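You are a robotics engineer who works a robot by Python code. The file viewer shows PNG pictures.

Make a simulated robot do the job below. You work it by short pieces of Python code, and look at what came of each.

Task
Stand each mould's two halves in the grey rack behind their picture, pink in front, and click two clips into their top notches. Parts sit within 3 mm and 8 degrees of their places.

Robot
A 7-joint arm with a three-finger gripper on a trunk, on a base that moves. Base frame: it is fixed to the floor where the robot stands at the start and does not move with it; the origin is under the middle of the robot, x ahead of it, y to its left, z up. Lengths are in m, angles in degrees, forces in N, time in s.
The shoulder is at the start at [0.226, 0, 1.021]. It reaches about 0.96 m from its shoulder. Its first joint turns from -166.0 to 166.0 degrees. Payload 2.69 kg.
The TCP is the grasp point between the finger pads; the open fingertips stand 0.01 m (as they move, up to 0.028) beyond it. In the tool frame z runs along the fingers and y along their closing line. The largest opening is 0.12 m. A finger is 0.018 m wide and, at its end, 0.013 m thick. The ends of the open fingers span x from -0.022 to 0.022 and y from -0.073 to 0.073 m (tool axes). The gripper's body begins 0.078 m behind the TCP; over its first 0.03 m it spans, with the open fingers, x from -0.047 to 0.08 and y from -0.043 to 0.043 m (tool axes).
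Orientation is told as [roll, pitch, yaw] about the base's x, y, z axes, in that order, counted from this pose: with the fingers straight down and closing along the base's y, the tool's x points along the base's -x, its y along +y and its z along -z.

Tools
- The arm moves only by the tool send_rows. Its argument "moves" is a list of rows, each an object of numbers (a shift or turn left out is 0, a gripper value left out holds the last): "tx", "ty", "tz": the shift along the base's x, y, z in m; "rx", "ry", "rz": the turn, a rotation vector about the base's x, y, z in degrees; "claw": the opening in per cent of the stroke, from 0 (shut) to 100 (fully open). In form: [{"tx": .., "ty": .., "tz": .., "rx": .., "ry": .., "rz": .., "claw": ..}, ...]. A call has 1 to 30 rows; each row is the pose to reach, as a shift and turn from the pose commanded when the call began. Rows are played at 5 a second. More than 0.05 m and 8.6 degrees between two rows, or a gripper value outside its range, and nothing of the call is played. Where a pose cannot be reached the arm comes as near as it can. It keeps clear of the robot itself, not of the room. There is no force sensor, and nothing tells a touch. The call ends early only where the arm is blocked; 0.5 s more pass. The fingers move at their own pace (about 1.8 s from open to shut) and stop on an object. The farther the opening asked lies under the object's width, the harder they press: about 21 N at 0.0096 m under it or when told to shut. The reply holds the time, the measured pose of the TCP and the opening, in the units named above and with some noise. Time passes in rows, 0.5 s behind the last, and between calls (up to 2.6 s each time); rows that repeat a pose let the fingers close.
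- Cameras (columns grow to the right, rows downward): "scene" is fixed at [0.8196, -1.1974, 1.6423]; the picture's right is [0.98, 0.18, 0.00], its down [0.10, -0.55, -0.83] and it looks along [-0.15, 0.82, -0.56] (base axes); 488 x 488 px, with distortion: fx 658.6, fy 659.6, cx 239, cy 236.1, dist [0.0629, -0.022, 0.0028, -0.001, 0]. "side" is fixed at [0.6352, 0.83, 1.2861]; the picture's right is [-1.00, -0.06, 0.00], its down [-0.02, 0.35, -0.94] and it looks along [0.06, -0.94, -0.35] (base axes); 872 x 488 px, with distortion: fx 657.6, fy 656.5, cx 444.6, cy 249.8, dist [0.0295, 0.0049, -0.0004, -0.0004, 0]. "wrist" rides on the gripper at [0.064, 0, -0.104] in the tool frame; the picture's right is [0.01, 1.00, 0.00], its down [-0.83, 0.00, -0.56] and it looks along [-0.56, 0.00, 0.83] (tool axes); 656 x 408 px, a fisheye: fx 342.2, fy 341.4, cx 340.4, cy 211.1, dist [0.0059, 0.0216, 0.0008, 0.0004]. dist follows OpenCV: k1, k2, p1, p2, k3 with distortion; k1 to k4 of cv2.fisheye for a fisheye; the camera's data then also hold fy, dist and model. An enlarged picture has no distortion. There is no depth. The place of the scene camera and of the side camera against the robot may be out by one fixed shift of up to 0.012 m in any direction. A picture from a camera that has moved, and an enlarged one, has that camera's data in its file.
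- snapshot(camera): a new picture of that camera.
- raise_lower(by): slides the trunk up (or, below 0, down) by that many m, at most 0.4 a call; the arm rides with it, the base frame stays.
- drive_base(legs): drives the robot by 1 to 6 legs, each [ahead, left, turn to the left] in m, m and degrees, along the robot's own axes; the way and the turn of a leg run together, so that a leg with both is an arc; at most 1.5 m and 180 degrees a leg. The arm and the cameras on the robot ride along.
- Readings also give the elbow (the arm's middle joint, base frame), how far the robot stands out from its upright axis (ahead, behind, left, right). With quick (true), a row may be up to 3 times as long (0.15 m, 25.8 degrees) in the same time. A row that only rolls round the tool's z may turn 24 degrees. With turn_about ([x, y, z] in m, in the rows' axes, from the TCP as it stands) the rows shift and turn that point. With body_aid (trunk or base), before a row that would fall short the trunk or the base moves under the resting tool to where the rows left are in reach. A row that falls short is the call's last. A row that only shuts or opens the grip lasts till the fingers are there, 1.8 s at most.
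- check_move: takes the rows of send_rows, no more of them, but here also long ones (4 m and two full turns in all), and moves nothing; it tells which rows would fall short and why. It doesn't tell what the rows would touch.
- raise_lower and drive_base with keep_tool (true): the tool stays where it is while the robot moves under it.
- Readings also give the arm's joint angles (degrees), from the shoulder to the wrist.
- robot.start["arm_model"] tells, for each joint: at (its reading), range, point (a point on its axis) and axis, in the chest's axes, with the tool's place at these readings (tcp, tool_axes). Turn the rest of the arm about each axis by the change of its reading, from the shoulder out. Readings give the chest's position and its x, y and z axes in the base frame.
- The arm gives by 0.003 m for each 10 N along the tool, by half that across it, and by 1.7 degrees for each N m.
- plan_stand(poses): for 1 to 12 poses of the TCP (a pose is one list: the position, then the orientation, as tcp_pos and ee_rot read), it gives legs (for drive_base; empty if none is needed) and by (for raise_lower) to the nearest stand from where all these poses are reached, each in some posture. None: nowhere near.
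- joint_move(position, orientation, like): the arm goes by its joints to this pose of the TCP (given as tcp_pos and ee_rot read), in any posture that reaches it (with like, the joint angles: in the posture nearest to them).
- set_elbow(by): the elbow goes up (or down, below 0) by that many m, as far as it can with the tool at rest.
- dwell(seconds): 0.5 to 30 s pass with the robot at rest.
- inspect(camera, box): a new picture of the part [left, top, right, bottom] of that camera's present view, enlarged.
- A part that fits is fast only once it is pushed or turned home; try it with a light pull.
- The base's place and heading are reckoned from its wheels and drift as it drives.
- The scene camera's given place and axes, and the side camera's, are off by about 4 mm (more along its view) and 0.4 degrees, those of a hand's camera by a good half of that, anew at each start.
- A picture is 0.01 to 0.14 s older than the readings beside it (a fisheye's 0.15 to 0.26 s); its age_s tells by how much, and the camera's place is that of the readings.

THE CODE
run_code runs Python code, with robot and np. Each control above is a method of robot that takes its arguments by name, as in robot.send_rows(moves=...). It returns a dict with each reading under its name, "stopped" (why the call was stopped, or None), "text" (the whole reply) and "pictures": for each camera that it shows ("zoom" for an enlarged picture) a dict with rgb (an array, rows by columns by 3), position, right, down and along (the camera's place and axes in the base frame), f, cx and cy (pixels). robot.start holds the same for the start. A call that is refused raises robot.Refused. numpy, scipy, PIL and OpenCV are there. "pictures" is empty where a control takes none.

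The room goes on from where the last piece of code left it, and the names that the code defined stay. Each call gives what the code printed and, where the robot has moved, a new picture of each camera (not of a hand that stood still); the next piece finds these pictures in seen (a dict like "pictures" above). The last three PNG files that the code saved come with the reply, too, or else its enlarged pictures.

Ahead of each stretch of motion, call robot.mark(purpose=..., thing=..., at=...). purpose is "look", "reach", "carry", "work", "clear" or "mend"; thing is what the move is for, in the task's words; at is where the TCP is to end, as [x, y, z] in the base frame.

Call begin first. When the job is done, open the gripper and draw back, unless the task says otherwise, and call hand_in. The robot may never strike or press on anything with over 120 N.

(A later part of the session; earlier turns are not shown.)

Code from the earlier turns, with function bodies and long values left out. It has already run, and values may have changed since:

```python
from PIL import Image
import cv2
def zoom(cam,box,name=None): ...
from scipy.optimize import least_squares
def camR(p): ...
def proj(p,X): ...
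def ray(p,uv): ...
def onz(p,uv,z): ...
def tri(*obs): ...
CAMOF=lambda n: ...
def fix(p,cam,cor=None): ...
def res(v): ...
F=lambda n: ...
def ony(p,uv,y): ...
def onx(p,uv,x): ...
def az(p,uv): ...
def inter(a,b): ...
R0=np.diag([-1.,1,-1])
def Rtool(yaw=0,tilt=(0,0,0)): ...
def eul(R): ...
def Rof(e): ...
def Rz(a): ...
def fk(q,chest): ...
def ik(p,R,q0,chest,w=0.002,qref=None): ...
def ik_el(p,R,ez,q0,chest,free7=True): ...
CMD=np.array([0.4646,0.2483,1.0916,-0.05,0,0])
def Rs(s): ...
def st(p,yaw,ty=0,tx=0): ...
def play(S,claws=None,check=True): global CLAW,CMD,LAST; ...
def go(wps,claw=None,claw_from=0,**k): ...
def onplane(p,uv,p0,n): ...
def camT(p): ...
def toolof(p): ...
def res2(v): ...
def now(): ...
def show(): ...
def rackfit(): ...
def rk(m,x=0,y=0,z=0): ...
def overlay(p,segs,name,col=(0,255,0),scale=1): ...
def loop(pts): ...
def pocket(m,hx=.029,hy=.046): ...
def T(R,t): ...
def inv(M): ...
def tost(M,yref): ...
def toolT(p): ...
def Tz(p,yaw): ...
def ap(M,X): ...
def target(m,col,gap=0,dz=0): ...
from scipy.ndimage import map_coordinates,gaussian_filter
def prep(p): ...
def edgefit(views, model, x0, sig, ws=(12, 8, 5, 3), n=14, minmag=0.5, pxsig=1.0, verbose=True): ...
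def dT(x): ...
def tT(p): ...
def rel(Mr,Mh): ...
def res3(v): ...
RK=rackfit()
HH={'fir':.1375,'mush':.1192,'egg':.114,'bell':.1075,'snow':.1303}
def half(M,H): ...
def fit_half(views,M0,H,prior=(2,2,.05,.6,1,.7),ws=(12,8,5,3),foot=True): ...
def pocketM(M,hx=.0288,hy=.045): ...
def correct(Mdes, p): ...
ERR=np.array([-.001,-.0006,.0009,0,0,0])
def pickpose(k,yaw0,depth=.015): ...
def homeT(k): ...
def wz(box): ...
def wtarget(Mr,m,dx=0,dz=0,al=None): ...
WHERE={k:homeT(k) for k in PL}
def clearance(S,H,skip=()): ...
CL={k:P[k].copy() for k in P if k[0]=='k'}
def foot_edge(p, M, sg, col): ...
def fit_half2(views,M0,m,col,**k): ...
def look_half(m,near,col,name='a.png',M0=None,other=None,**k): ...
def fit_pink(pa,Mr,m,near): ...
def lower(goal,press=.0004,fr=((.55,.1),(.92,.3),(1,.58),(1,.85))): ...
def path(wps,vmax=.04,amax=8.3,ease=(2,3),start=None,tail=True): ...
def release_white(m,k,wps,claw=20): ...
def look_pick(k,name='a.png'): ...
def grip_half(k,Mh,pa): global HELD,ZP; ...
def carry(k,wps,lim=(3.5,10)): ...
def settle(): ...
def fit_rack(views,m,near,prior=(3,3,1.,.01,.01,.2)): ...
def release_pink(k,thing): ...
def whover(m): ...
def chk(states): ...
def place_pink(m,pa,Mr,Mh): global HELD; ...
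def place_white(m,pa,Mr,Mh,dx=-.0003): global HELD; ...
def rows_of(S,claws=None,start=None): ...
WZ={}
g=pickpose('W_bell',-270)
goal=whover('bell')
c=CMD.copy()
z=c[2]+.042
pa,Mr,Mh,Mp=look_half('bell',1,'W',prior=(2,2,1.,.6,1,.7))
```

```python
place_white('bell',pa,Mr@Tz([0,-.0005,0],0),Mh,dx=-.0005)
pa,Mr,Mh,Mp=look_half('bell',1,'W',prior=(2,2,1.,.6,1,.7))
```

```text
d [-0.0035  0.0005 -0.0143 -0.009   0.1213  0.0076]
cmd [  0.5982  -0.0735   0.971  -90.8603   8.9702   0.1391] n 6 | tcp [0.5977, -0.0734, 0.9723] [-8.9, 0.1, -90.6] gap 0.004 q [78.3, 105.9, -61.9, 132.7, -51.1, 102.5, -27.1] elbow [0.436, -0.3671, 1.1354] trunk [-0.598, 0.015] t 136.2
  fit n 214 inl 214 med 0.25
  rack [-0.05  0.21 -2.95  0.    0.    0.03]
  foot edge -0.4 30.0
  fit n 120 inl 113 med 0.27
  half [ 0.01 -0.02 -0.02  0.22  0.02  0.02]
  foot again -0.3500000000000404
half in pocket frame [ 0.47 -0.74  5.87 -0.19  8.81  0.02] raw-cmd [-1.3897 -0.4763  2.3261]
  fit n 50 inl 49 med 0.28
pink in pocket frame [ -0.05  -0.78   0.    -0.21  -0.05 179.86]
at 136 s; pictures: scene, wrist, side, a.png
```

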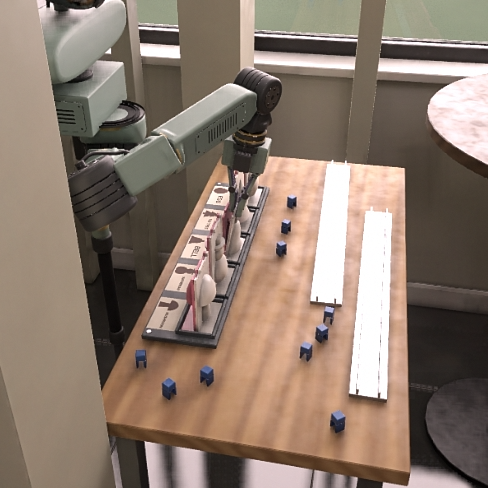

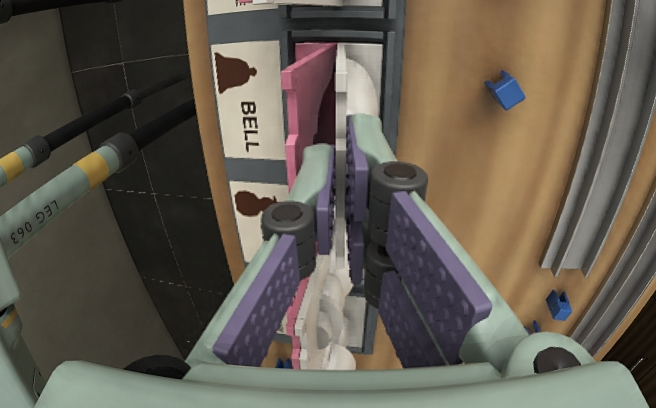

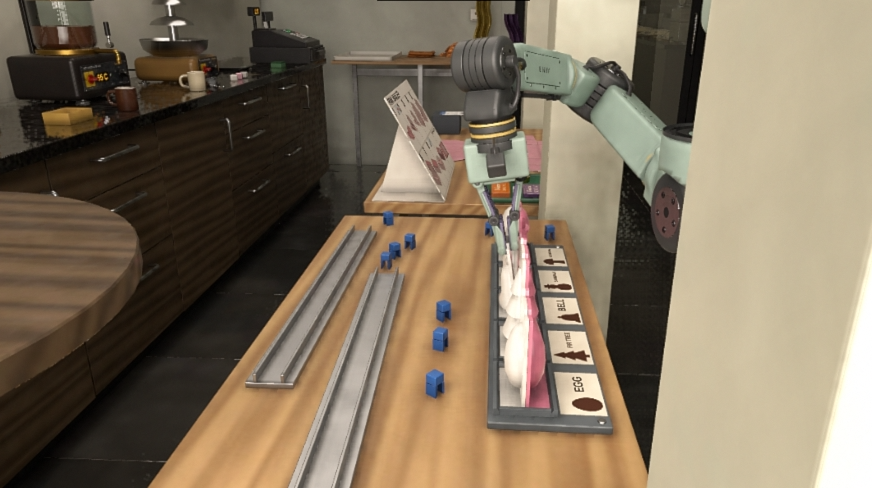

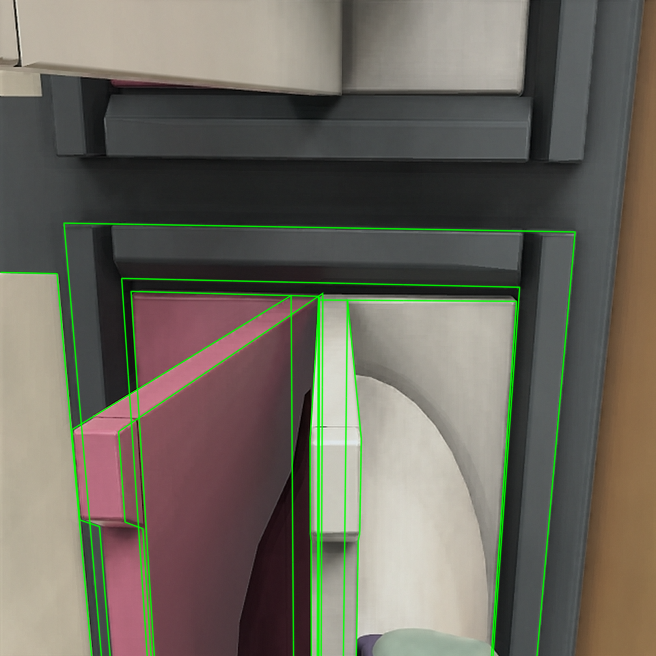

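```python
from scipy.spatial import ConvexHull
ZT=.8442
# clip frame: x across the legs, y along the slot, origin at the top's centre
DIM=dict(a=.015,b=.015,h=.011,A=.0155,B=.0155,g=.009,L=.0256)
def clip_parts(d=None):
    d=d or DIM;a,b,h,A,B,g,L=[d[k] for k in 'a b h A B g L'.split()];r=.0006
    head=[[sx*(a/2-r*(i!=0)),sy*(b/2-r*(i!=1)),z+(r if z<0 else -r)*(i!=2)] for sx in(-1,1) for sy in(-1,1) for z in(0,-h) for i in range(3)]
    legs=[[[s*x,sy*B/2,z] for sy in(-1,1) for x,z in[(g/2,-h),(A/2,-h),(A/2,-L),(A/2-.0012,-L),(g/2,-L+.0035)]] for s in(-1,1)]
    return [np.array(head)]+[np.array(l) for l in legs]
def sdist(Q,poly):
    hl=ConvexHull(poly);return (Q@hl.equations[:,:2].T+hl.equations[:,2]).max(1)
def blue(p,cam):
    im=p['rgb'].astype(float);R,G,B=im[...,0],im[...,1],im[...,2]
    f=(B-R)/(B+R+10) if cam=='scene' else np.minimum((B-R)/(B+R+10),(G-R)/(G+R+10)*2)
    return gaussian_filter(f,.7)
def clip_contour(p,M,cam,thr=None,grow=18):
    f=blue(p,cam);thr=(.04 if cam=='scene' else .17) if thr is None else thr
    cs,_=cv2.findContours((f>thr).astype(np.uint8),cv2.RETR_LIST,cv2.CHAIN_APPROX_NONE)
    Q=np.vstack([c[:,0] for c in cs if len(c)>60]+[np.zeros((0,2))]).astype(float)
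    Hh,Ww=f.shape;Q=Q[(Q[:,0]>1)&(Q[:,1]>1)&(Q[:,0]<Ww-2)&(Q[:,1]<Hh-2)]
    allp=proj(p,ap(M,np.vstack(clip_parts())))
    return Q[sdist(Q,allp)<grow][::2]
def clip_res(p,Q,M,d=None):
    return np.min([sdist(Q,proj(p,ap(M,v))) for v in clip_parts(d)],0)+.5
def clip_segs(M):
    s=[];a,b,h,A,B,g,L=[DIM[k] for k in 'a b h A B g L'.split()]
    s+=loop([ap(M,[x*a/2,y*b/2,0]) for x,y in[(1,1),(-1,1),(-1,-1),(1,-1)]])
    for y in(-1,1):
        s+=loop([ap(M,[x,y*B/2,z]) for x,z in[(-A/2,0),(A/2,0),(A/2,-L),(A/2-.0012,-L),(g/2,-L+.0035),(g/2,-h),(-g/2,-h),(-g/2,-L+.0035),(-A/2+.0012,-L),(-A/2,-L)]])
    return s
zoom('side',[370,240,430,280],'s17')
VW={'k1':['s3','c8'],'k2':['s3','c8'],'k3':['s3','c8'],'k4':['s17','c9'],'k5':['s9','c9'],'k6':['s9','c9'],'k7':['s9','c11'],'k8':['s5','c10'],'k9':['s5','c10'],'k10':['s5','c10']}
CL['k4']=onz(F('c9'),(301,89),.8699)
CY={};DATA={}
for k in VW:
    M=Tz(CL[k],0);obs=[(F(n),clip_contour(F(n),M,CAMOF(n),grow=14)) for n in VW[k]];DATA[k]=obs
    best=min((least_squares(lambda v:np.concatenate([clip_res(p,Q,Tz([v[0],v[1],.8699],v[2])) for p,Q in obs]),[CL[k][0],CL[k][1],y0],x_scale=[.001,.001,5],loss='cauchy',f_scale=1.5) for y0 in range(-80,90,30)),key=lambda s:s.cost)
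    CY[k]=best.x;print(k,best.x,round(best.cost/len(best.fun),2))
ks=list(VW);dk=list(DIM)
def r_(v):
    d=dict(zip(dk,v[:7]));zt=v[7]
    return np.concatenate([clip_res(p,Q,Tz([*v[8+3*i:10+3*i],zt],v[10+3*i]),d) for i,k in enumerate(ks) for p,Q in DATA[k]])
s=least_squares(r_,np.r_[list(DIM.values()),.8699,np.concatenate([CY[k] for k in ks])],x_scale=[.001]*8+[.001,.001,5]*10,loss='cauchy',f_scale=1.,max_nfev=25)
DIM=dict(zip(dk,s.x[:7]));ZC=s.x[7];print(DIM,ZC,s.cost/len(s.fun))
for i,k in enumerate(ks): CY[k]=s.x[8+3*i:11+3*i];CY[k][2]=(CY[k][2]+90)%180-90;print(k,CY[k])
CM=lambda k:Tz([CY[k][0],CY[k][1],ZC],CY[k][2])
overlay(F('s5'),sum([clip_segs(CM(k)) for k in['k8','k9','k10']],[]),'a.png')
overlay(WZ['a'],sum([clip_segs(CM(k)) for k in['k4','k5','k6']],[]),'b.png')
overlay(F('s3'),sum([clip_segs(CM(k)) for k in['k1','k2','k3']],[]),'c.png')
```

```text
k1 [ 0.6846  0.144  52.3558] 1.26
k2 [ 0.6851  0.0317 68.2924] 1.39
k3 [ 0.6863 -0.056  39.5299] 0.88
k4 [ 0.7988 -0.2548  3.6114] 2.93
k5 [ 0.7919 -0.3061 44.6522] 1.44
k6 [  0.769   -0.3566 -20.6752] 1.78
k7 [  0.8312  -0.4989 -52.6798] 1.31
k8 [  0.6152  -0.4435 -24.5726] 1.13
k9 [ 0.5622 -0.4829 60.6006] 1.22
k10 [ 0.4969 -0.4253 12.2541] 1.02
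{'a': np.float64(0.015579226983587725), 'b': np.float64(0.01488901655476064), 'h': np.float64(0.011623206352326795), 'A': np.float64(0.015476723351676795), 'B': np.float64(0.014913933342953547), 'g': np.float64(0.009661367729784992), 'L': np.float64(0.02727006224298906)} 0.8695688721239646 0.724886872996337
k1 [ 0.6846  0.1436 53.6941]
k2 [ 0.6851  0.0317 67.374 ]
k3 [ 0.6863 -0.0559 41.1913]
k4 [ 0.799  -0.2549  2.0138]
k5 [ 0.7919 -0.3061 46.2845]
k6 [  0.769   -0.3565 -22.9643]
k7 [  0.8312  -0.4989 -52.7466]
k8 [  0.6151  -0.4434 -27.1411]
k9 [ 0.5622 -0.4824 61.7542]
k10 [ 0.4968 -0.4252 12.7596]
at 136 s; pictures: a.png, b.png, c.png
```

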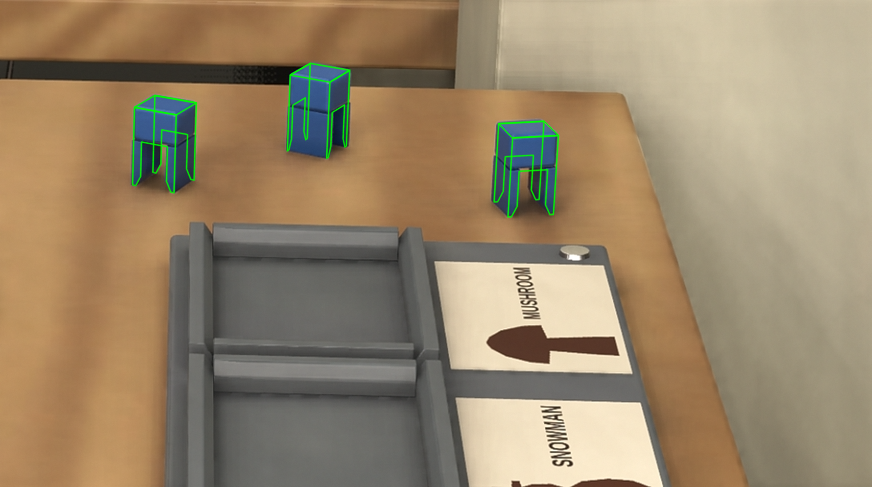

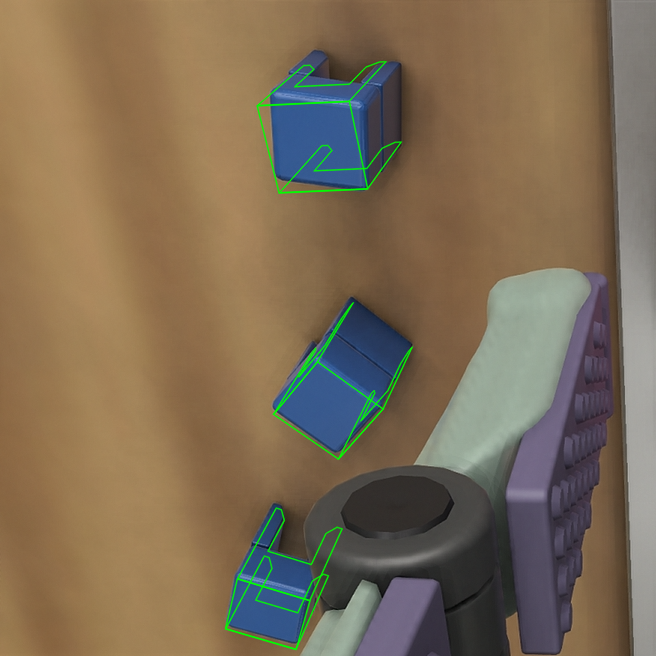

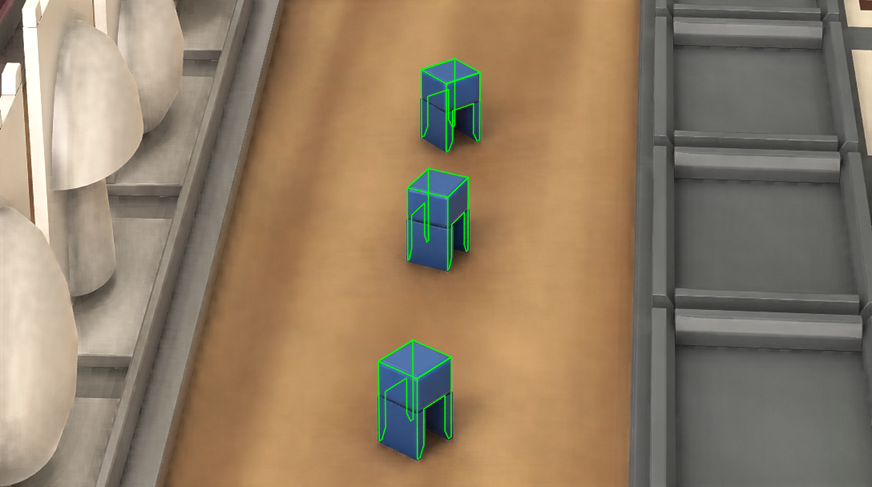

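```python
k='k4';M=CM(k)
obs=DATA[k][1:]+[(WZ['a'],clip_contour(WZ['a'],M,'wrist',grow=30))]
s=least_squares(lambda v:np.concatenate([clip_res(p,Q,Tz([v[0],v[1],ZC],v[2])) for p,Q in obs]),CY[k]+[0,0,-10],x_scale=[.001,.001,5],loss='cauchy',f_scale=3);CY[k]=s.x;print(CY[k])
def clip_pose(k,flip=0): return st([CY[k][0],CY[k][1],ZC-.013+.0255],CY[k][2]-90-180*flip)-ERR
def fit_clip(views,M0,prior=(4,4,.5,.05,.05,8),grow=40,cams=None):
    M=M0;xt=np.zeros(6);pr=np.array(prior,float)
    for gr,fs in((grow,6),(12,2)):
        Qs=[clip_contour(p,M,'wrist' if cams is None else cams[i],grow=gr) for i,p in enumerate(views)]
        def f(x):
            e=np.concatenate([clip_res(p,Q,M0@dT(x)) for p,Q in zip(views,Qs)])/fs
            return np.r_[np.sign(e)*np.sqrt(np.log1p(e*e))*.5,x/pr]
        xt=least_squares(f,xt,x_scale=pr).x;M=M0@dT(xt)
    e=np.concatenate([clip_res(p,Q,M) for p,Q in zip(views,Qs)])
    print('  clip',np.round(xt,2),'n',len(e),'med',np.round(np.median(np.abs(e)),2));return M
def box_at(X,half=45):
    p=wz([0,0,656,408]) if False else None
    t,R,pp=now();pp=fix(pp,'wrist');u,v=proj(pp,X)[0];return [int(max(0,u-half)),int(max(0,v-half)),int(min(656,u+half)),int(min(408,v+half))]
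def look_clip(k,name='a.png'):
    p=wz(box_at(ap(CM(k),[0,0,-.012]),50));M=fit_clip([p],CM(k))
    D=rel(tT(p)@T(R0,[0,0,0]),M);print('clip top in tool mm',ap(inv(tT(p)),M[:3,3])*1000,'yaw off',(D[5]-90+90)%180-90)
    if name: overlay(p,clip_segs(M),name)
    return p,M
g=clip_pose('k1');c=CMD.copy();print(g)
robot.mark(purpose='clear',thing='white bell half',at=[float(x) for x in c[:3]+[0,0,.03]])
r=release_white('bell','clip',[st([.645,-.06,1.012],-86,4),st([.69,.09,.985],-52),g+[0.002,-.002,.045,0,0,0]],claw=25)
WHERE['W_bell']=target('bell','W')
p,M=look_clip('k1')
q=zoom('scene',[185,175,285,275]);Image.fromarray(q['rgb']).save('b.png')
```

```text
[ 0.7997 -0.2542 -7.0023]
[  0.6856   0.1442   0.8812 -36.3059   0.       0.    ]
cmd [  0.6007  -0.0735   0.999  -90.8603   8.9702   0.1391] n 5 | tcp [0.601, -0.0738, 0.9988] [-8.9, 0.1, -90.6] gap 0.0079 q [77.6, 107.6, -59.1, 129.6, -48.3, 104.7, -27.4] elbow [0.4337, -0.3646, 1.145] trunk [-0.598, 0.015] t 137.6
cmd [  0.6876   0.1422   0.9262 -36.3059   0.       0.    ] n 11 | tcp [0.6875, 0.1445, 0.9274] [-0.2, 0.2, -36.3] gap 0.0301 q [35.4, 104.8, -75.9, 119.7, -69.9, 94.6, -56.5] elbow [0.6356, -0.2142, 1.1235] trunk [-0.598, 0.015] t 140.1
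  clip [-0.08  0.98  0.7  -0.   -0.   -0.53] n 478 med 1.61
clip top in tool mm [ 3.6086  0.4663 56.8408] yaw off -0.4399999999999977
at 140 s; pictures: scene, wrist, side, a.png, b.png
```

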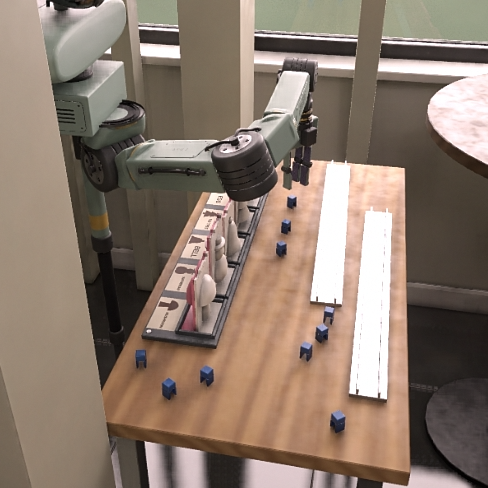

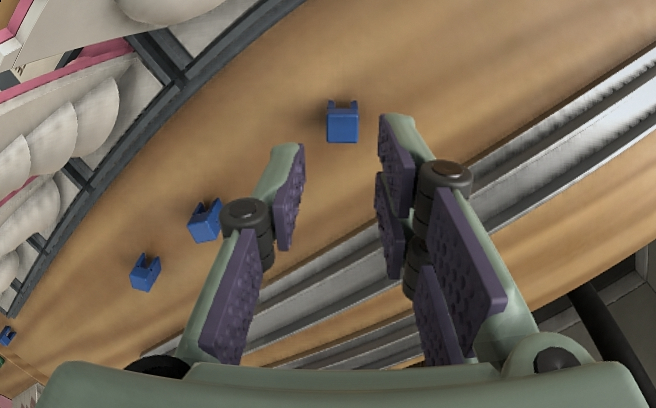

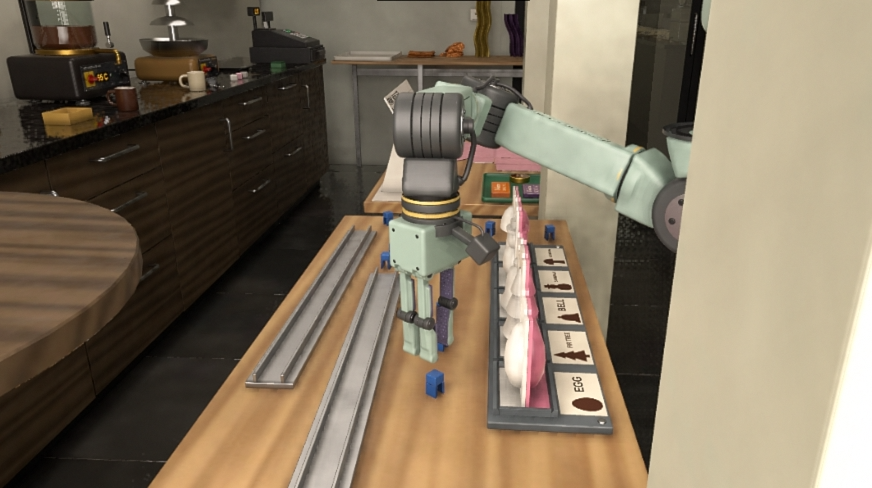

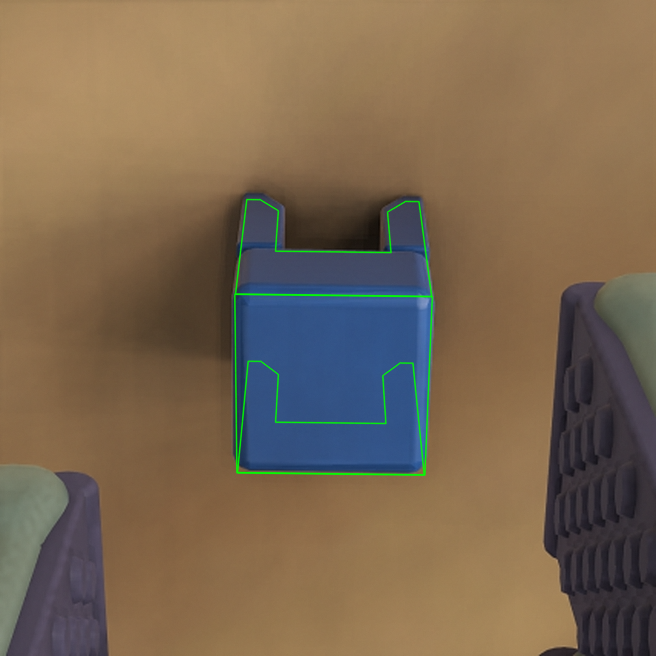

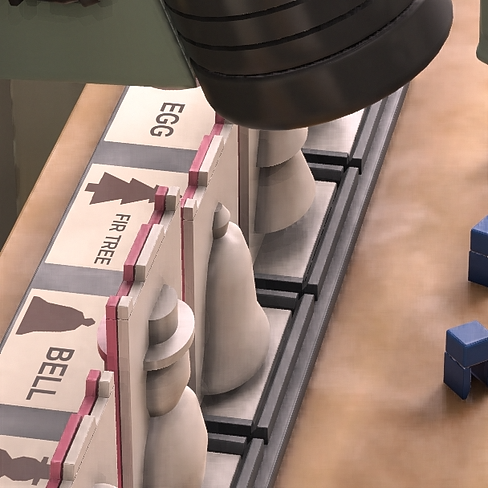

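```python
DIM.update(g=.0085,A=.0159,a=.0158,L=.0277,h=.012)
def clip_parts(d=None):
    d=d or DIM;a,b,h,A,B,g,L=[d[k] for k in 'a b h A B g L'.split()];r=.001
    head=[[sx*(a/2-r*(i!=0)),sy*(b/2-r*(i!=1)),z+(r if z<0 else -r)*(i!=2)] for sx in(-1,1) for sy in(-1,1) for z in(0,-h) for i in range(3)]
    legs=[[[s*x,sy*B/2,z] for sy in(-1,1) for x,z in[(g/2,-h),(A/2,-h),(A/2,-L),(A/2-.0015,-L),(g/2,-L+.003)]] for s in(-1,1)]
    return [np.array(head)]+[np.array(l) for l in legs]
p,M=look_clip('k1',None)
def to_clip(p,M):
    D=rel(tT(p)@T(R0,[0,0,0]),M);dy=(D[5])%180-90
    t=tT(p)[:3,3];g=CMD.copy();g[:2]+=M[:2,3]-t[:2];g[2]=ZC-.013+.0255-ERR[2];g[3]+=dy;return g
g=to_clip(p,M);print(g)
robot.mark(purpose='reach',thing='clip',at=[float(x) for x in g[:3]])
r=go([g],vmax=.025,ease=(1,2))
r=play([CMD],[0])
BOXC=[295,95,385,235]
p=wz(BOXC);M0=M.copy();M=fit_clip([p],M0,prior=(3,3,1,.5,1,3));print('clip in tool',rel(tT(p)@T(R0,[0,0,0]),M))
overlay(p,clip_segs(M),'a.png')
q=zoom('side',[395,335,475,415]);Image.fromarray(q['rgb']).save('b.png')
```

```text
clip [-0.08  0.58  0.14 -0.    0.   -0.46] n 479 med 1.14
clip top in tool mm [ 3.2027  0.4668 57.402 ] yaw off -0.35999999999999943
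[  0.685    0.1443   0.8812 -36.6659   0.       0.    ]
cmd [  0.685    0.1443   0.8812 -36.6659   0.       0.    ] n 4 | tcp [0.686, 0.1458, 0.8821] [-0.2, 0.1, -36.5] gap 0.0301 q [35.1, 102.0, -81.0, 122.4, -74.8, 91.1, -55.0] elbow [0.6409, -0.2106, 1.1005] trunk [-0.598, 0.015] t 141.2
cmd [  0.685    0.1443   0.8812 -36.6659   0.       0.    ] n 1 | tcp [0.6848, 0.146, 0.8834] [0.0, 0.0, -36.4] gap 0.0164 q [35.2, 102.1, -80.8, 122.5, -74.9, 91.0, -54.9] elbow [0.6435, -0.2155, 1.1036] trunk [-0.598, 0.015] t 142.2
  clip [-0.15  0.13  0.36  0.06  0.14  0.47] n 625 med 3.09
clip in tool [ -0.06  -0.44 -12.46   0.05   0.06  90.25]
at 142 s; pictures: scene, wrist, side, a.png, b.png
```

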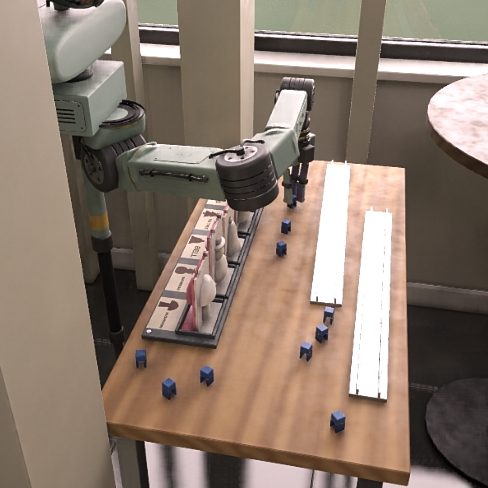

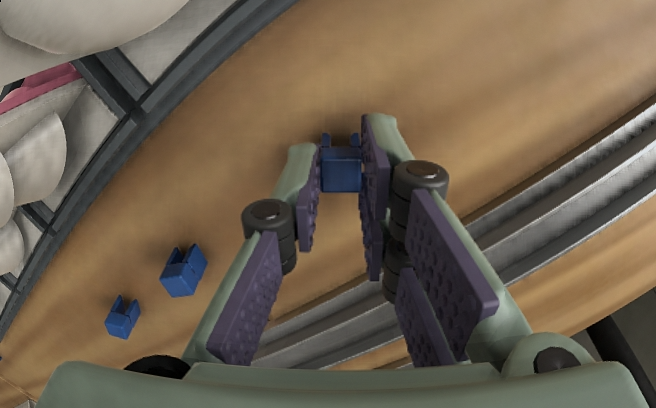

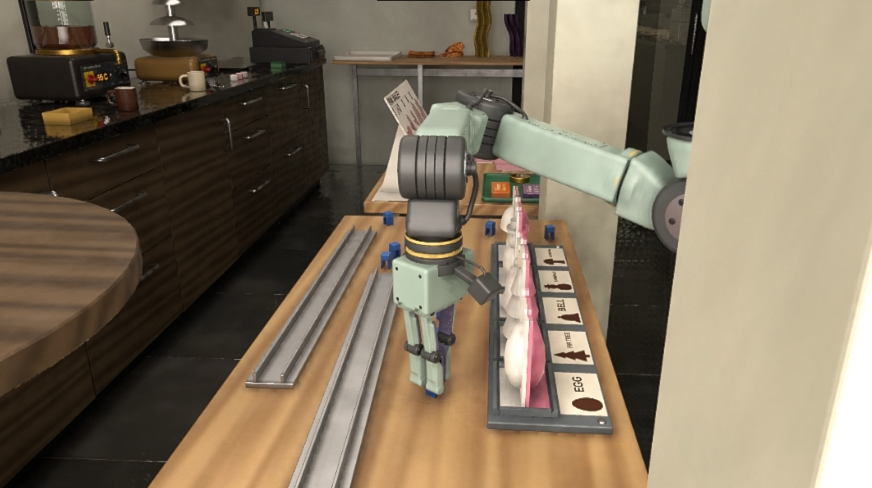

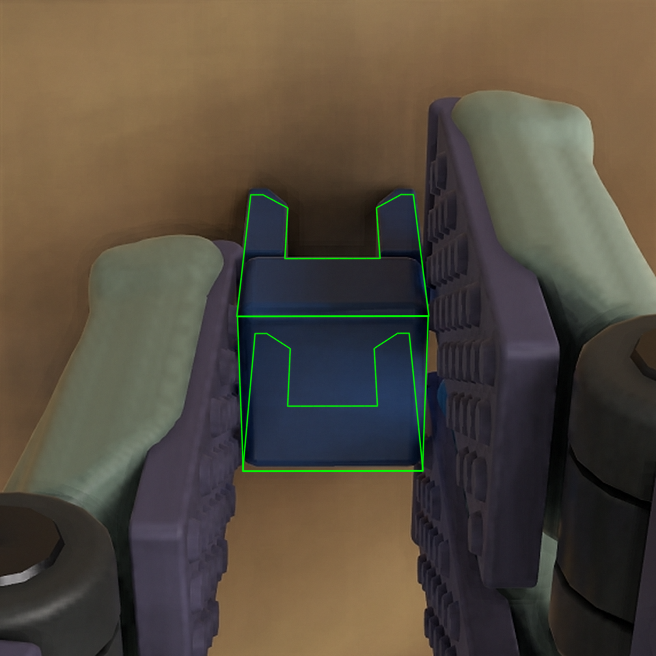

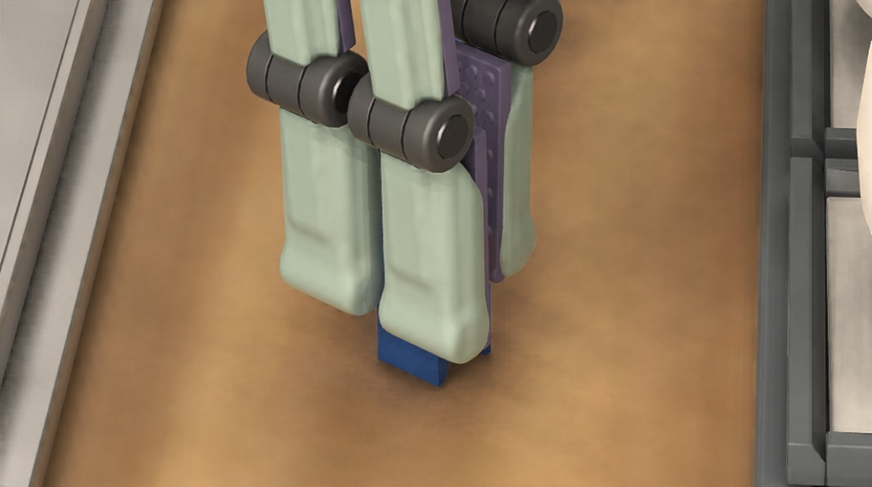

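```python
HELD=inv(tT(p))@M@Tz([0,.0004,0],0);print(HELD[:3,3]*1000)
NY=.026;ND=.0053
def seat(m,sg,Mm=None):
    Mm=Tz(rk(m),RK[2]) if Mm is None else Mm
    return Mm@Tz([0,sg*NY,HH[m]-ND+DIM['h']],0)
HOV=DIM['L']-DIM['h']+ND+.004
def clip_hover(m,sg):
    Hs=T(np.array([[0,1,0],[1,0,0],[0,0,-1.]]) if HELD[1,0]>0 else np.array([[0,-1,0],[-1,0,0],[0,0,-1.]]),HELD[:3,3])
    fl=0 if HELD[1,0]>0 else 180
    return tost(seat(m,sg)@Tz([0,0,HOV],fl)@inv(Hs),-90)-ERR
goal=clip_hover('egg',1);c=CMD.copy();print(goal,HOV)
robot.mark(purpose='carry',thing='clip',at=[float(x) for x in goal[:3]-[0,0,HOV]])
r=go([c+[0,0,.04,-3,0,0],st([.665,.152,goal[2]-.02],-62),st([.615,goal[1]-.003,goal[2]+.012],-84),goal],ease=(2,2))
settle()
pa=wz([285,70,395,290])
def mould_segs(Mm,H,gap=0):
    return half(Mm@Tz([gap/2,0,0],0),H)[12:24]+half(Mm@Tz([-gap/2,0,0],180),H)[12:24]
overlay(pa,mould_segs(Tz(rk('egg'),RK[2]),HH['egg'])+clip_segs(tT(pa)@HELD),'a.png',scale=1.5)
q=zoom('side',[490,270,570,350]);Image.fromarray(q['rgb']).save('b.png')
```

```text
[ 0.4631 -0.4451 12.4613]
[  0.5811   0.1732   1.0097 -90.8512   0.       0.    ] 0.024999999999999998
cmd [  0.5811   0.1732   1.0097 -90.8512   0.       0.    ] n 10 | tcp [0.5827, 0.1724, 1.0123] [-0.1, 0.0, -90.7] gap 0.0164 q [31.5, 114.2, -62.1, 124.6, -54.2, 96.9, 12.3] elbow [0.6265, -0.1816, 1.1834] trunk [-0.598, 0.015] t 144.5
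at 145 s; pictures: scene, wrist, side, a.png, b.png
```

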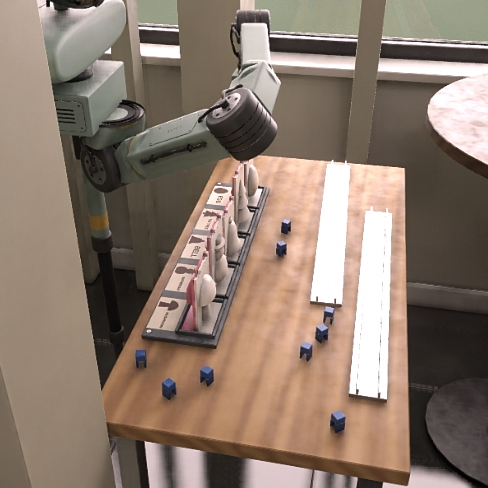

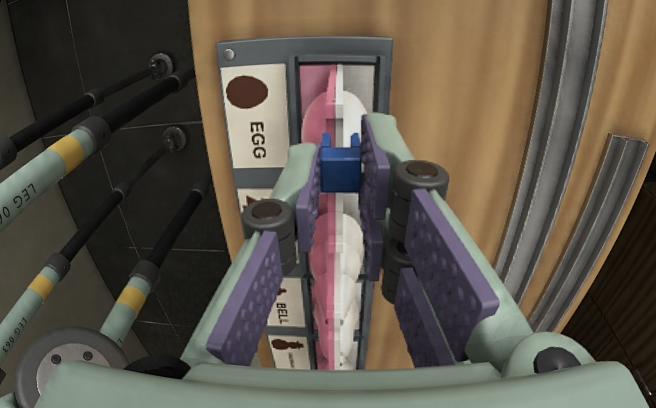

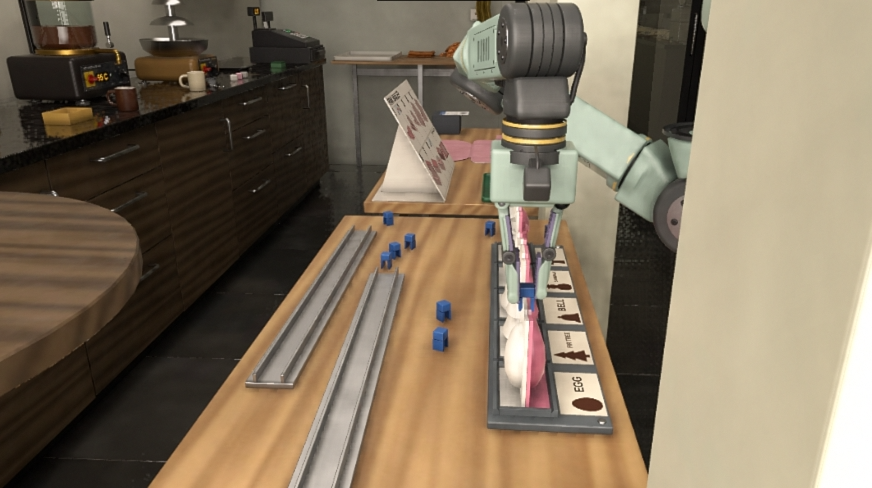

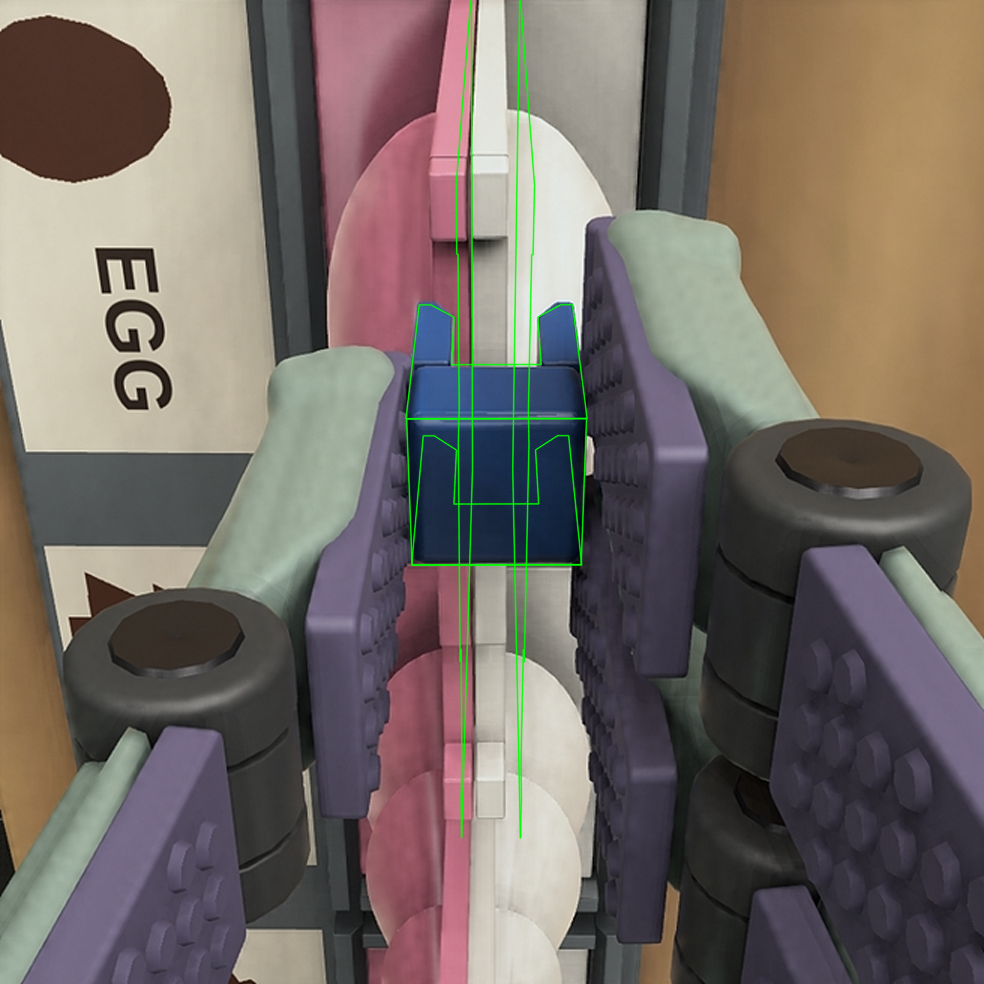

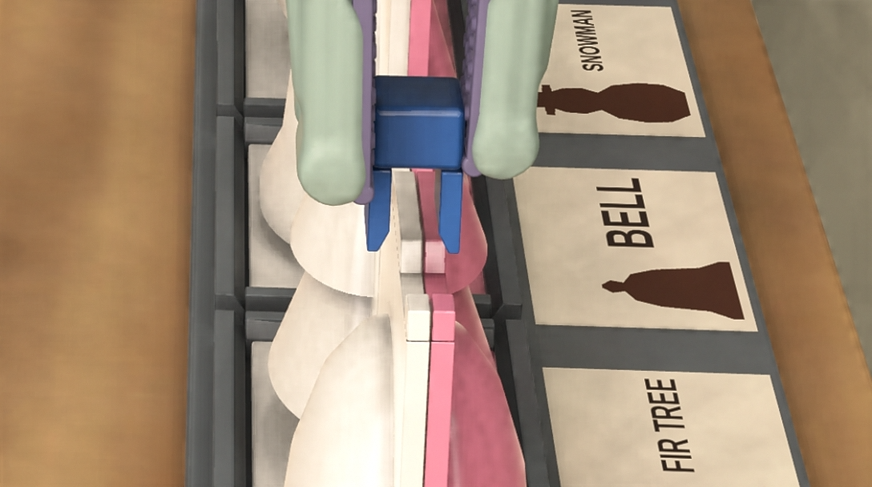

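```python
def fit_mould(p,m,sg,M0=None,prior=(3,2,.8,.01,.01,.4)):
    H=HH[m];h=H-ND;M0=(Tz(rk(m),RK[2]) if M0 is None else M0)@Tz([0,sg*NY,H],0);back=Tz([0,-sg*NY,-H],0)
    w=(0,.8,.6)
    def mid(x,vi):
        M=M0@dT(x)@back
        s=[([0,.044,H],[0,.037,H]),([0,.034,h],[0,.026,h]),([0,-.005,H],[0,-.015,H]),([0,-.02,h],[0,-.034,h]),([0,-.037,H],[0,-.044,H])] if sg>0 else [([0,.044,H],[0,.037,H]),([0,.012,H],[0,0,H]),([0,0,H],[0,-.014,H]),([0,-.018,h],[0,-.026,h])]
        return [(ap(M,a),ap(M,b),w) for a,b in s]
    x=edgefit([p],mid,np.zeros(6),(4,.01,.01,.01,.01,.4),ws=(35,20,8,4),minmag=1.5);M1=M0@dT(x)
    def model(x,vi):
        M=M1@dT(x)@back;o=.0041
        cr=[(.044,H-.0058),(.0368,H-.0002),(-.015,H-.0002)]+([(-.0368,H-.0002),(-.044,H-.0003)] if sg>0 else [])
        s=[([-.0036,y,z],[-.0006,y,z]) for y,z in cr]+[([.0036,y,z],[.0006,y,z]) for y,z in cr]
        lo=[(.044,.037,H),(.034,.028,h),(-.005,-.015,H),(-.037,-.044,H)] if sg>0 else [(.044,.037,H),(.010,-.002,H),(-.002,-.014,H)]
        s+=[([k*o,a,z],[k*o,b,z]) for a,b,z in lo for k in(-1,1)]
        return [(ap(M,a),ap(M,b)) for a,b in s]
    x2=edgefit([p],model,np.zeros(6),(.4,2,prior[2],.01,.01,.2),ws=(10,7,4,3),n=8);print('  mould',np.round(x,2),np.round(x2,2))
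    return M1@dT(x2)@back
def top_segs(Mm,H):
    s=[]
    for a,b,z in[(.044,.0368,H),(.015,-.015,H),(-.0368,-.044,H)]: s+=loop([ap(Mm,[x,y,z]) for x,y in[(.0041,a),(-.0041,a),(-.0041,b),(.0041,b)]])
    return s+[(ap(Mm,[-.0041,.044,H-.0058]),ap(Mm,[.0041,.044,H-.0058]))]
def look_notch(m,sg,name='a.png',M0=None,refit=True):
    global HELD
    pa=wz([290,40 if sg<0 else 75,390,200 if sg<0 else 260]);pb=wz([190,10,340,200])
    Mr=fit_rack([pb],m,1)
    Mm=fit_mould(pa,m,sg,Mr if M0 is None else M0)
    Mc=fit_clip([pa],tT(pa)@HELD,prior=(1,1,.3,1,.5,1),grow=15) if refit else tT(pa)@HELD
    HELD=inv(tT(pa))@Mc
    print('mould in pocket',rel(Mr,Mm),'| clip from seat',rel(seat(m,sg,Mm),Mc),'| held',HELD[:3,3]*1000)
    if name: overlay(pa,top_segs(Mm,HH[m])+clip_segs(Mc),name,scale=1.25)
    return pa,Mr,Mm,Mc
pa,Mr,Mm,Mc=look_notch('egg',1)
```

```text
fit n 158 inl 157 med 0.24
  rack [-2.39  1.15 -1.97  0.   -0.   -0.  ]
  fit n 64 inl 64 med 0.49
  fit n 142 inl 127 med 0.46
  mould [-0.59 -0.    0.    0.   -0.    0.34] [ 0.4  -0.48 -0.54  0.    0.   -0.04]
  clip [-0.05 -0.11  0.12  0.6  -0.11  0.17] n 502 med 1.04
mould in pocket [-0.06 -0.48 -0.54  0.   -0.    0.3 ] | clip from seat [ 2.78 -1.24 28.18  0.63  0.02  0.3 ] | held [ 0.3512 -0.4918 12.346 ]
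at 145 s; pictures: a.png
```

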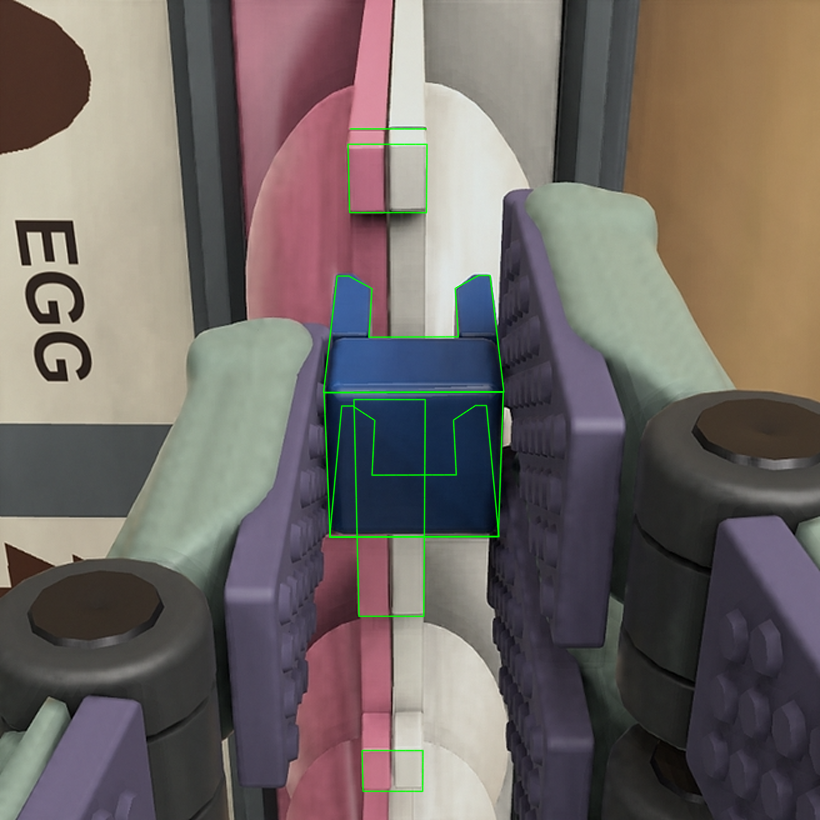

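```python
q=fix(q,'side')
yn=rk('egg')[1]
print('tab seam',ony(q,(430,341),yn+.0437),'tab top',ony(q,(430,310),yn+.0437))
print('leg tips',ony(q,(373,251),yn+.026-.0012+.0075),ony(q,(453,253),yn+.026-.0012+.0075),'head bottom',ony(q,(418,169),yn+.026-.0012+.0075),'top far',ony(q,(418,76),yn+.026-.0012-.0072))
print(Mc[:3,3],seat('egg',1,Mm)[:3,3],seat('egg',1)[:3,3])
```

```text
tab seam [0.5796 0.1908 0.9601] tab top [0.5798 0.1908 0.9661]
leg tips [0.5895 0.1794 0.9718] [0.5753 0.1794 0.9718] head bottom [0.5823 0.1794 0.988 ] top far [0.5819 0.1647 0.9995]
[0.5799 0.1726 0.9988] [0.5771 0.1738 0.9706] [0.5797 0.1731 0.9732]
at 145 s; pictures: none, as the robot has not moved
```

```python
def insert(m,sg,pa,Mm,Mc,press=.003):
    global SEATCMD
    e=rel(seat(m,sg,Mm),Mc);c=CMD.copy()
    d=np.r_[seat(m,sg,Mm)[:3,3]-Mc[:3,3],-((e[5]+90)%180-90),0,0];d[2]=d[2]+.0002
    SEATCMD=c+d;print('d',d)
    S=[c+d*[a,a,b,a,1,1] for a,b in[(.75,.06),(1,.18),(1,.36),(1,.56),(1,.78),(1,.95)]]
    S+=[SEATCMD-[0,0,z,0,0,0] for z in np.linspace(0,press,max(2,int(np.ceil(press/.0025))+1))[1:]]
    robot.mark(purpose='work',thing='clip',at=[float(x) for x in SEATCMD[:3]])
    return play(np.array(S))
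insert('egg',1,pa,Mm,Mc)
settle()
pa,Mr,Mm2,Mc2=look_notch('egg',1)
q=zoom('side',[490,280,570,360]);Image.fromarray(q['rgb']).save('b.png')
```

```text
d [-0.0028  0.0013 -0.028  -0.3     0.      0.    ]
cmd [  0.5784   0.1745   0.9787 -91.1512   0.       0.    ] n 8 | tcp [0.5794, 0.1737, 0.984] [0.2, -0.1, -91.1] gap 0.0164 q [29.4, 109.8, -63.9, 127.6, -58.5, 97.1, 16.0] elbow [0.6417, -0.1773, 1.1571] trunk [-0.598, 0.015] t 146.8
  fit n 145 inl 144 med 0.23
  rack [-1.25  0.51 -4.35  0.   -0.   -0.04]
  fit n 28 inl 28 med 0.25
  fit n 87 inl 68 med 0.73
  mould [-1.39 -0.    0.    0.    0.    0.38] [ 0.25 -0.26 -0.83  0.    0.   -0.01]
  clip [-0.   -0.17 -0.11 -0.07 -0.11  0.32] n 516 med 1.14
mould in pocket [-0.97 -0.26 -0.83  0.    0.    0.37] | clip from seat [ 0.02  0.63  0.52  0.51 -0.38  0.06] | held [ 0.1795 -0.4923 12.4541]
at 147 s; pictures: scene, wrist, side, a.png, b.png
```

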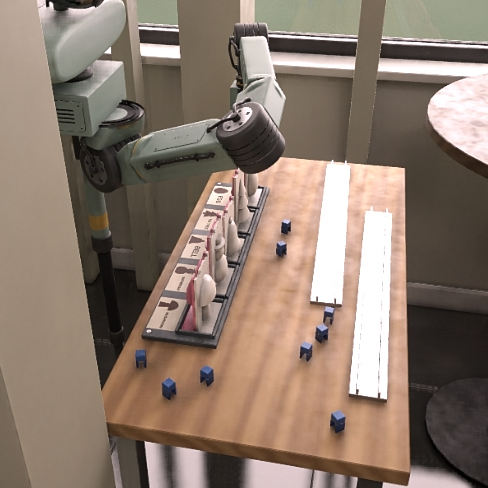

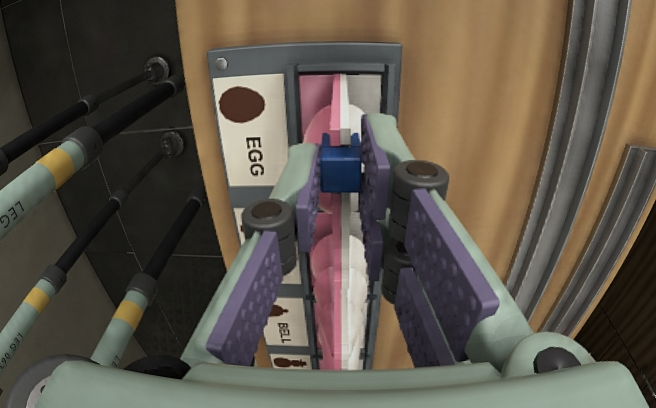

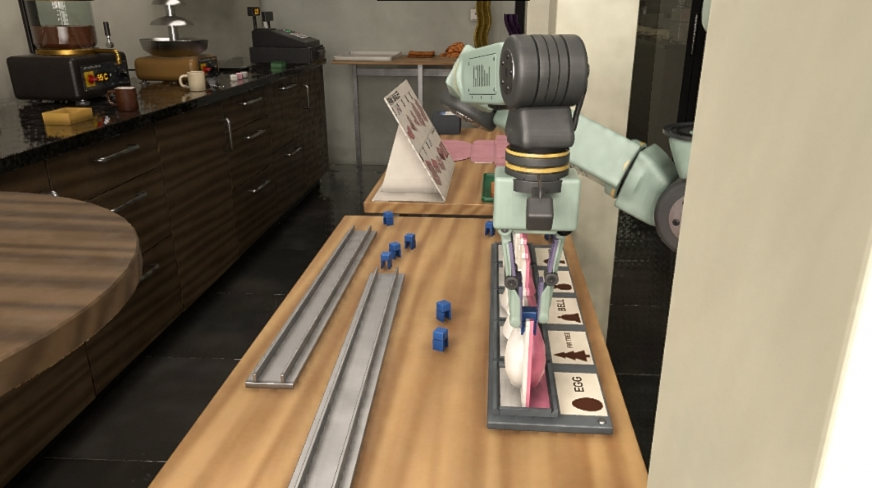

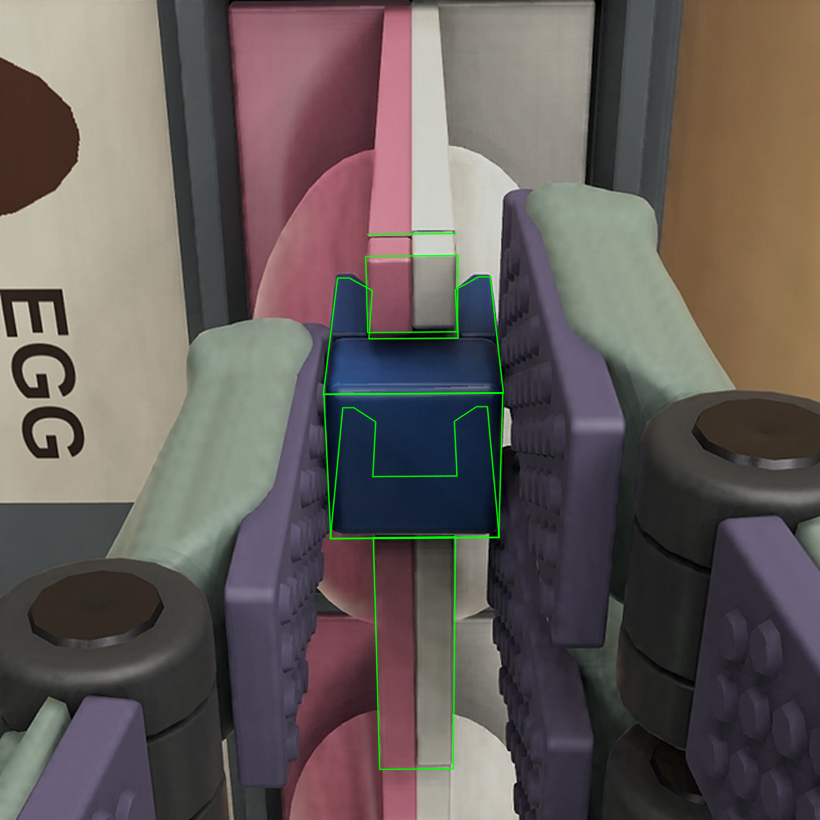

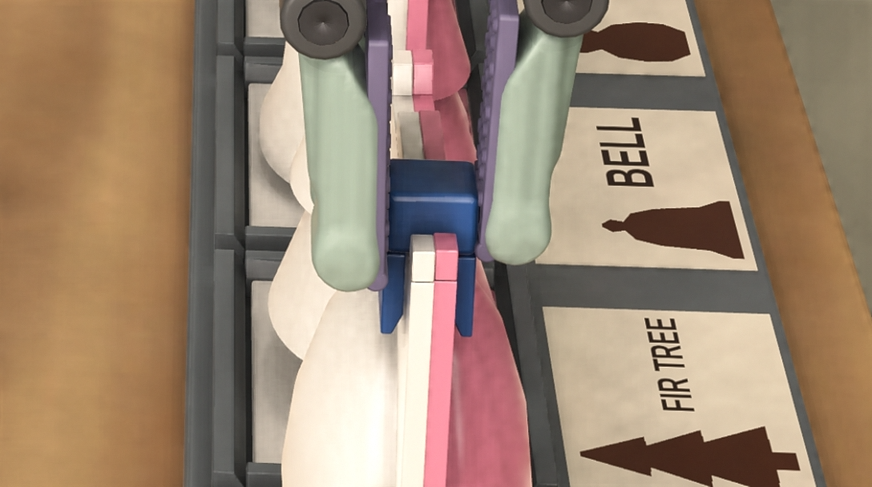

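```python
q=fix(q,'side')
print('seam',ony(q,(433,281),yn+.0437),'head bottom',ony(q,(396,254),yn+.0337),ony(q,(468,256),yn+.0337),'tips',ony(q,(387,334),yn+.0337),'top far',ony(q,(432,160),yn+.019))
q2=zoom('side',[512,300,548,336])
p2=robot.inspect(camera='wrist',box=[312,110,372,200])
```

```text
seam [0.579  0.1908 0.9599] head bottom [0.585  0.1808 0.96  ] [0.5722 0.1808 0.96  ] tips [0.5859 0.1808 0.944 ] top far [0.5782 0.1661 0.9717]
at 147 s; pictures: 353_zoom.png, 354_zoom.png
```

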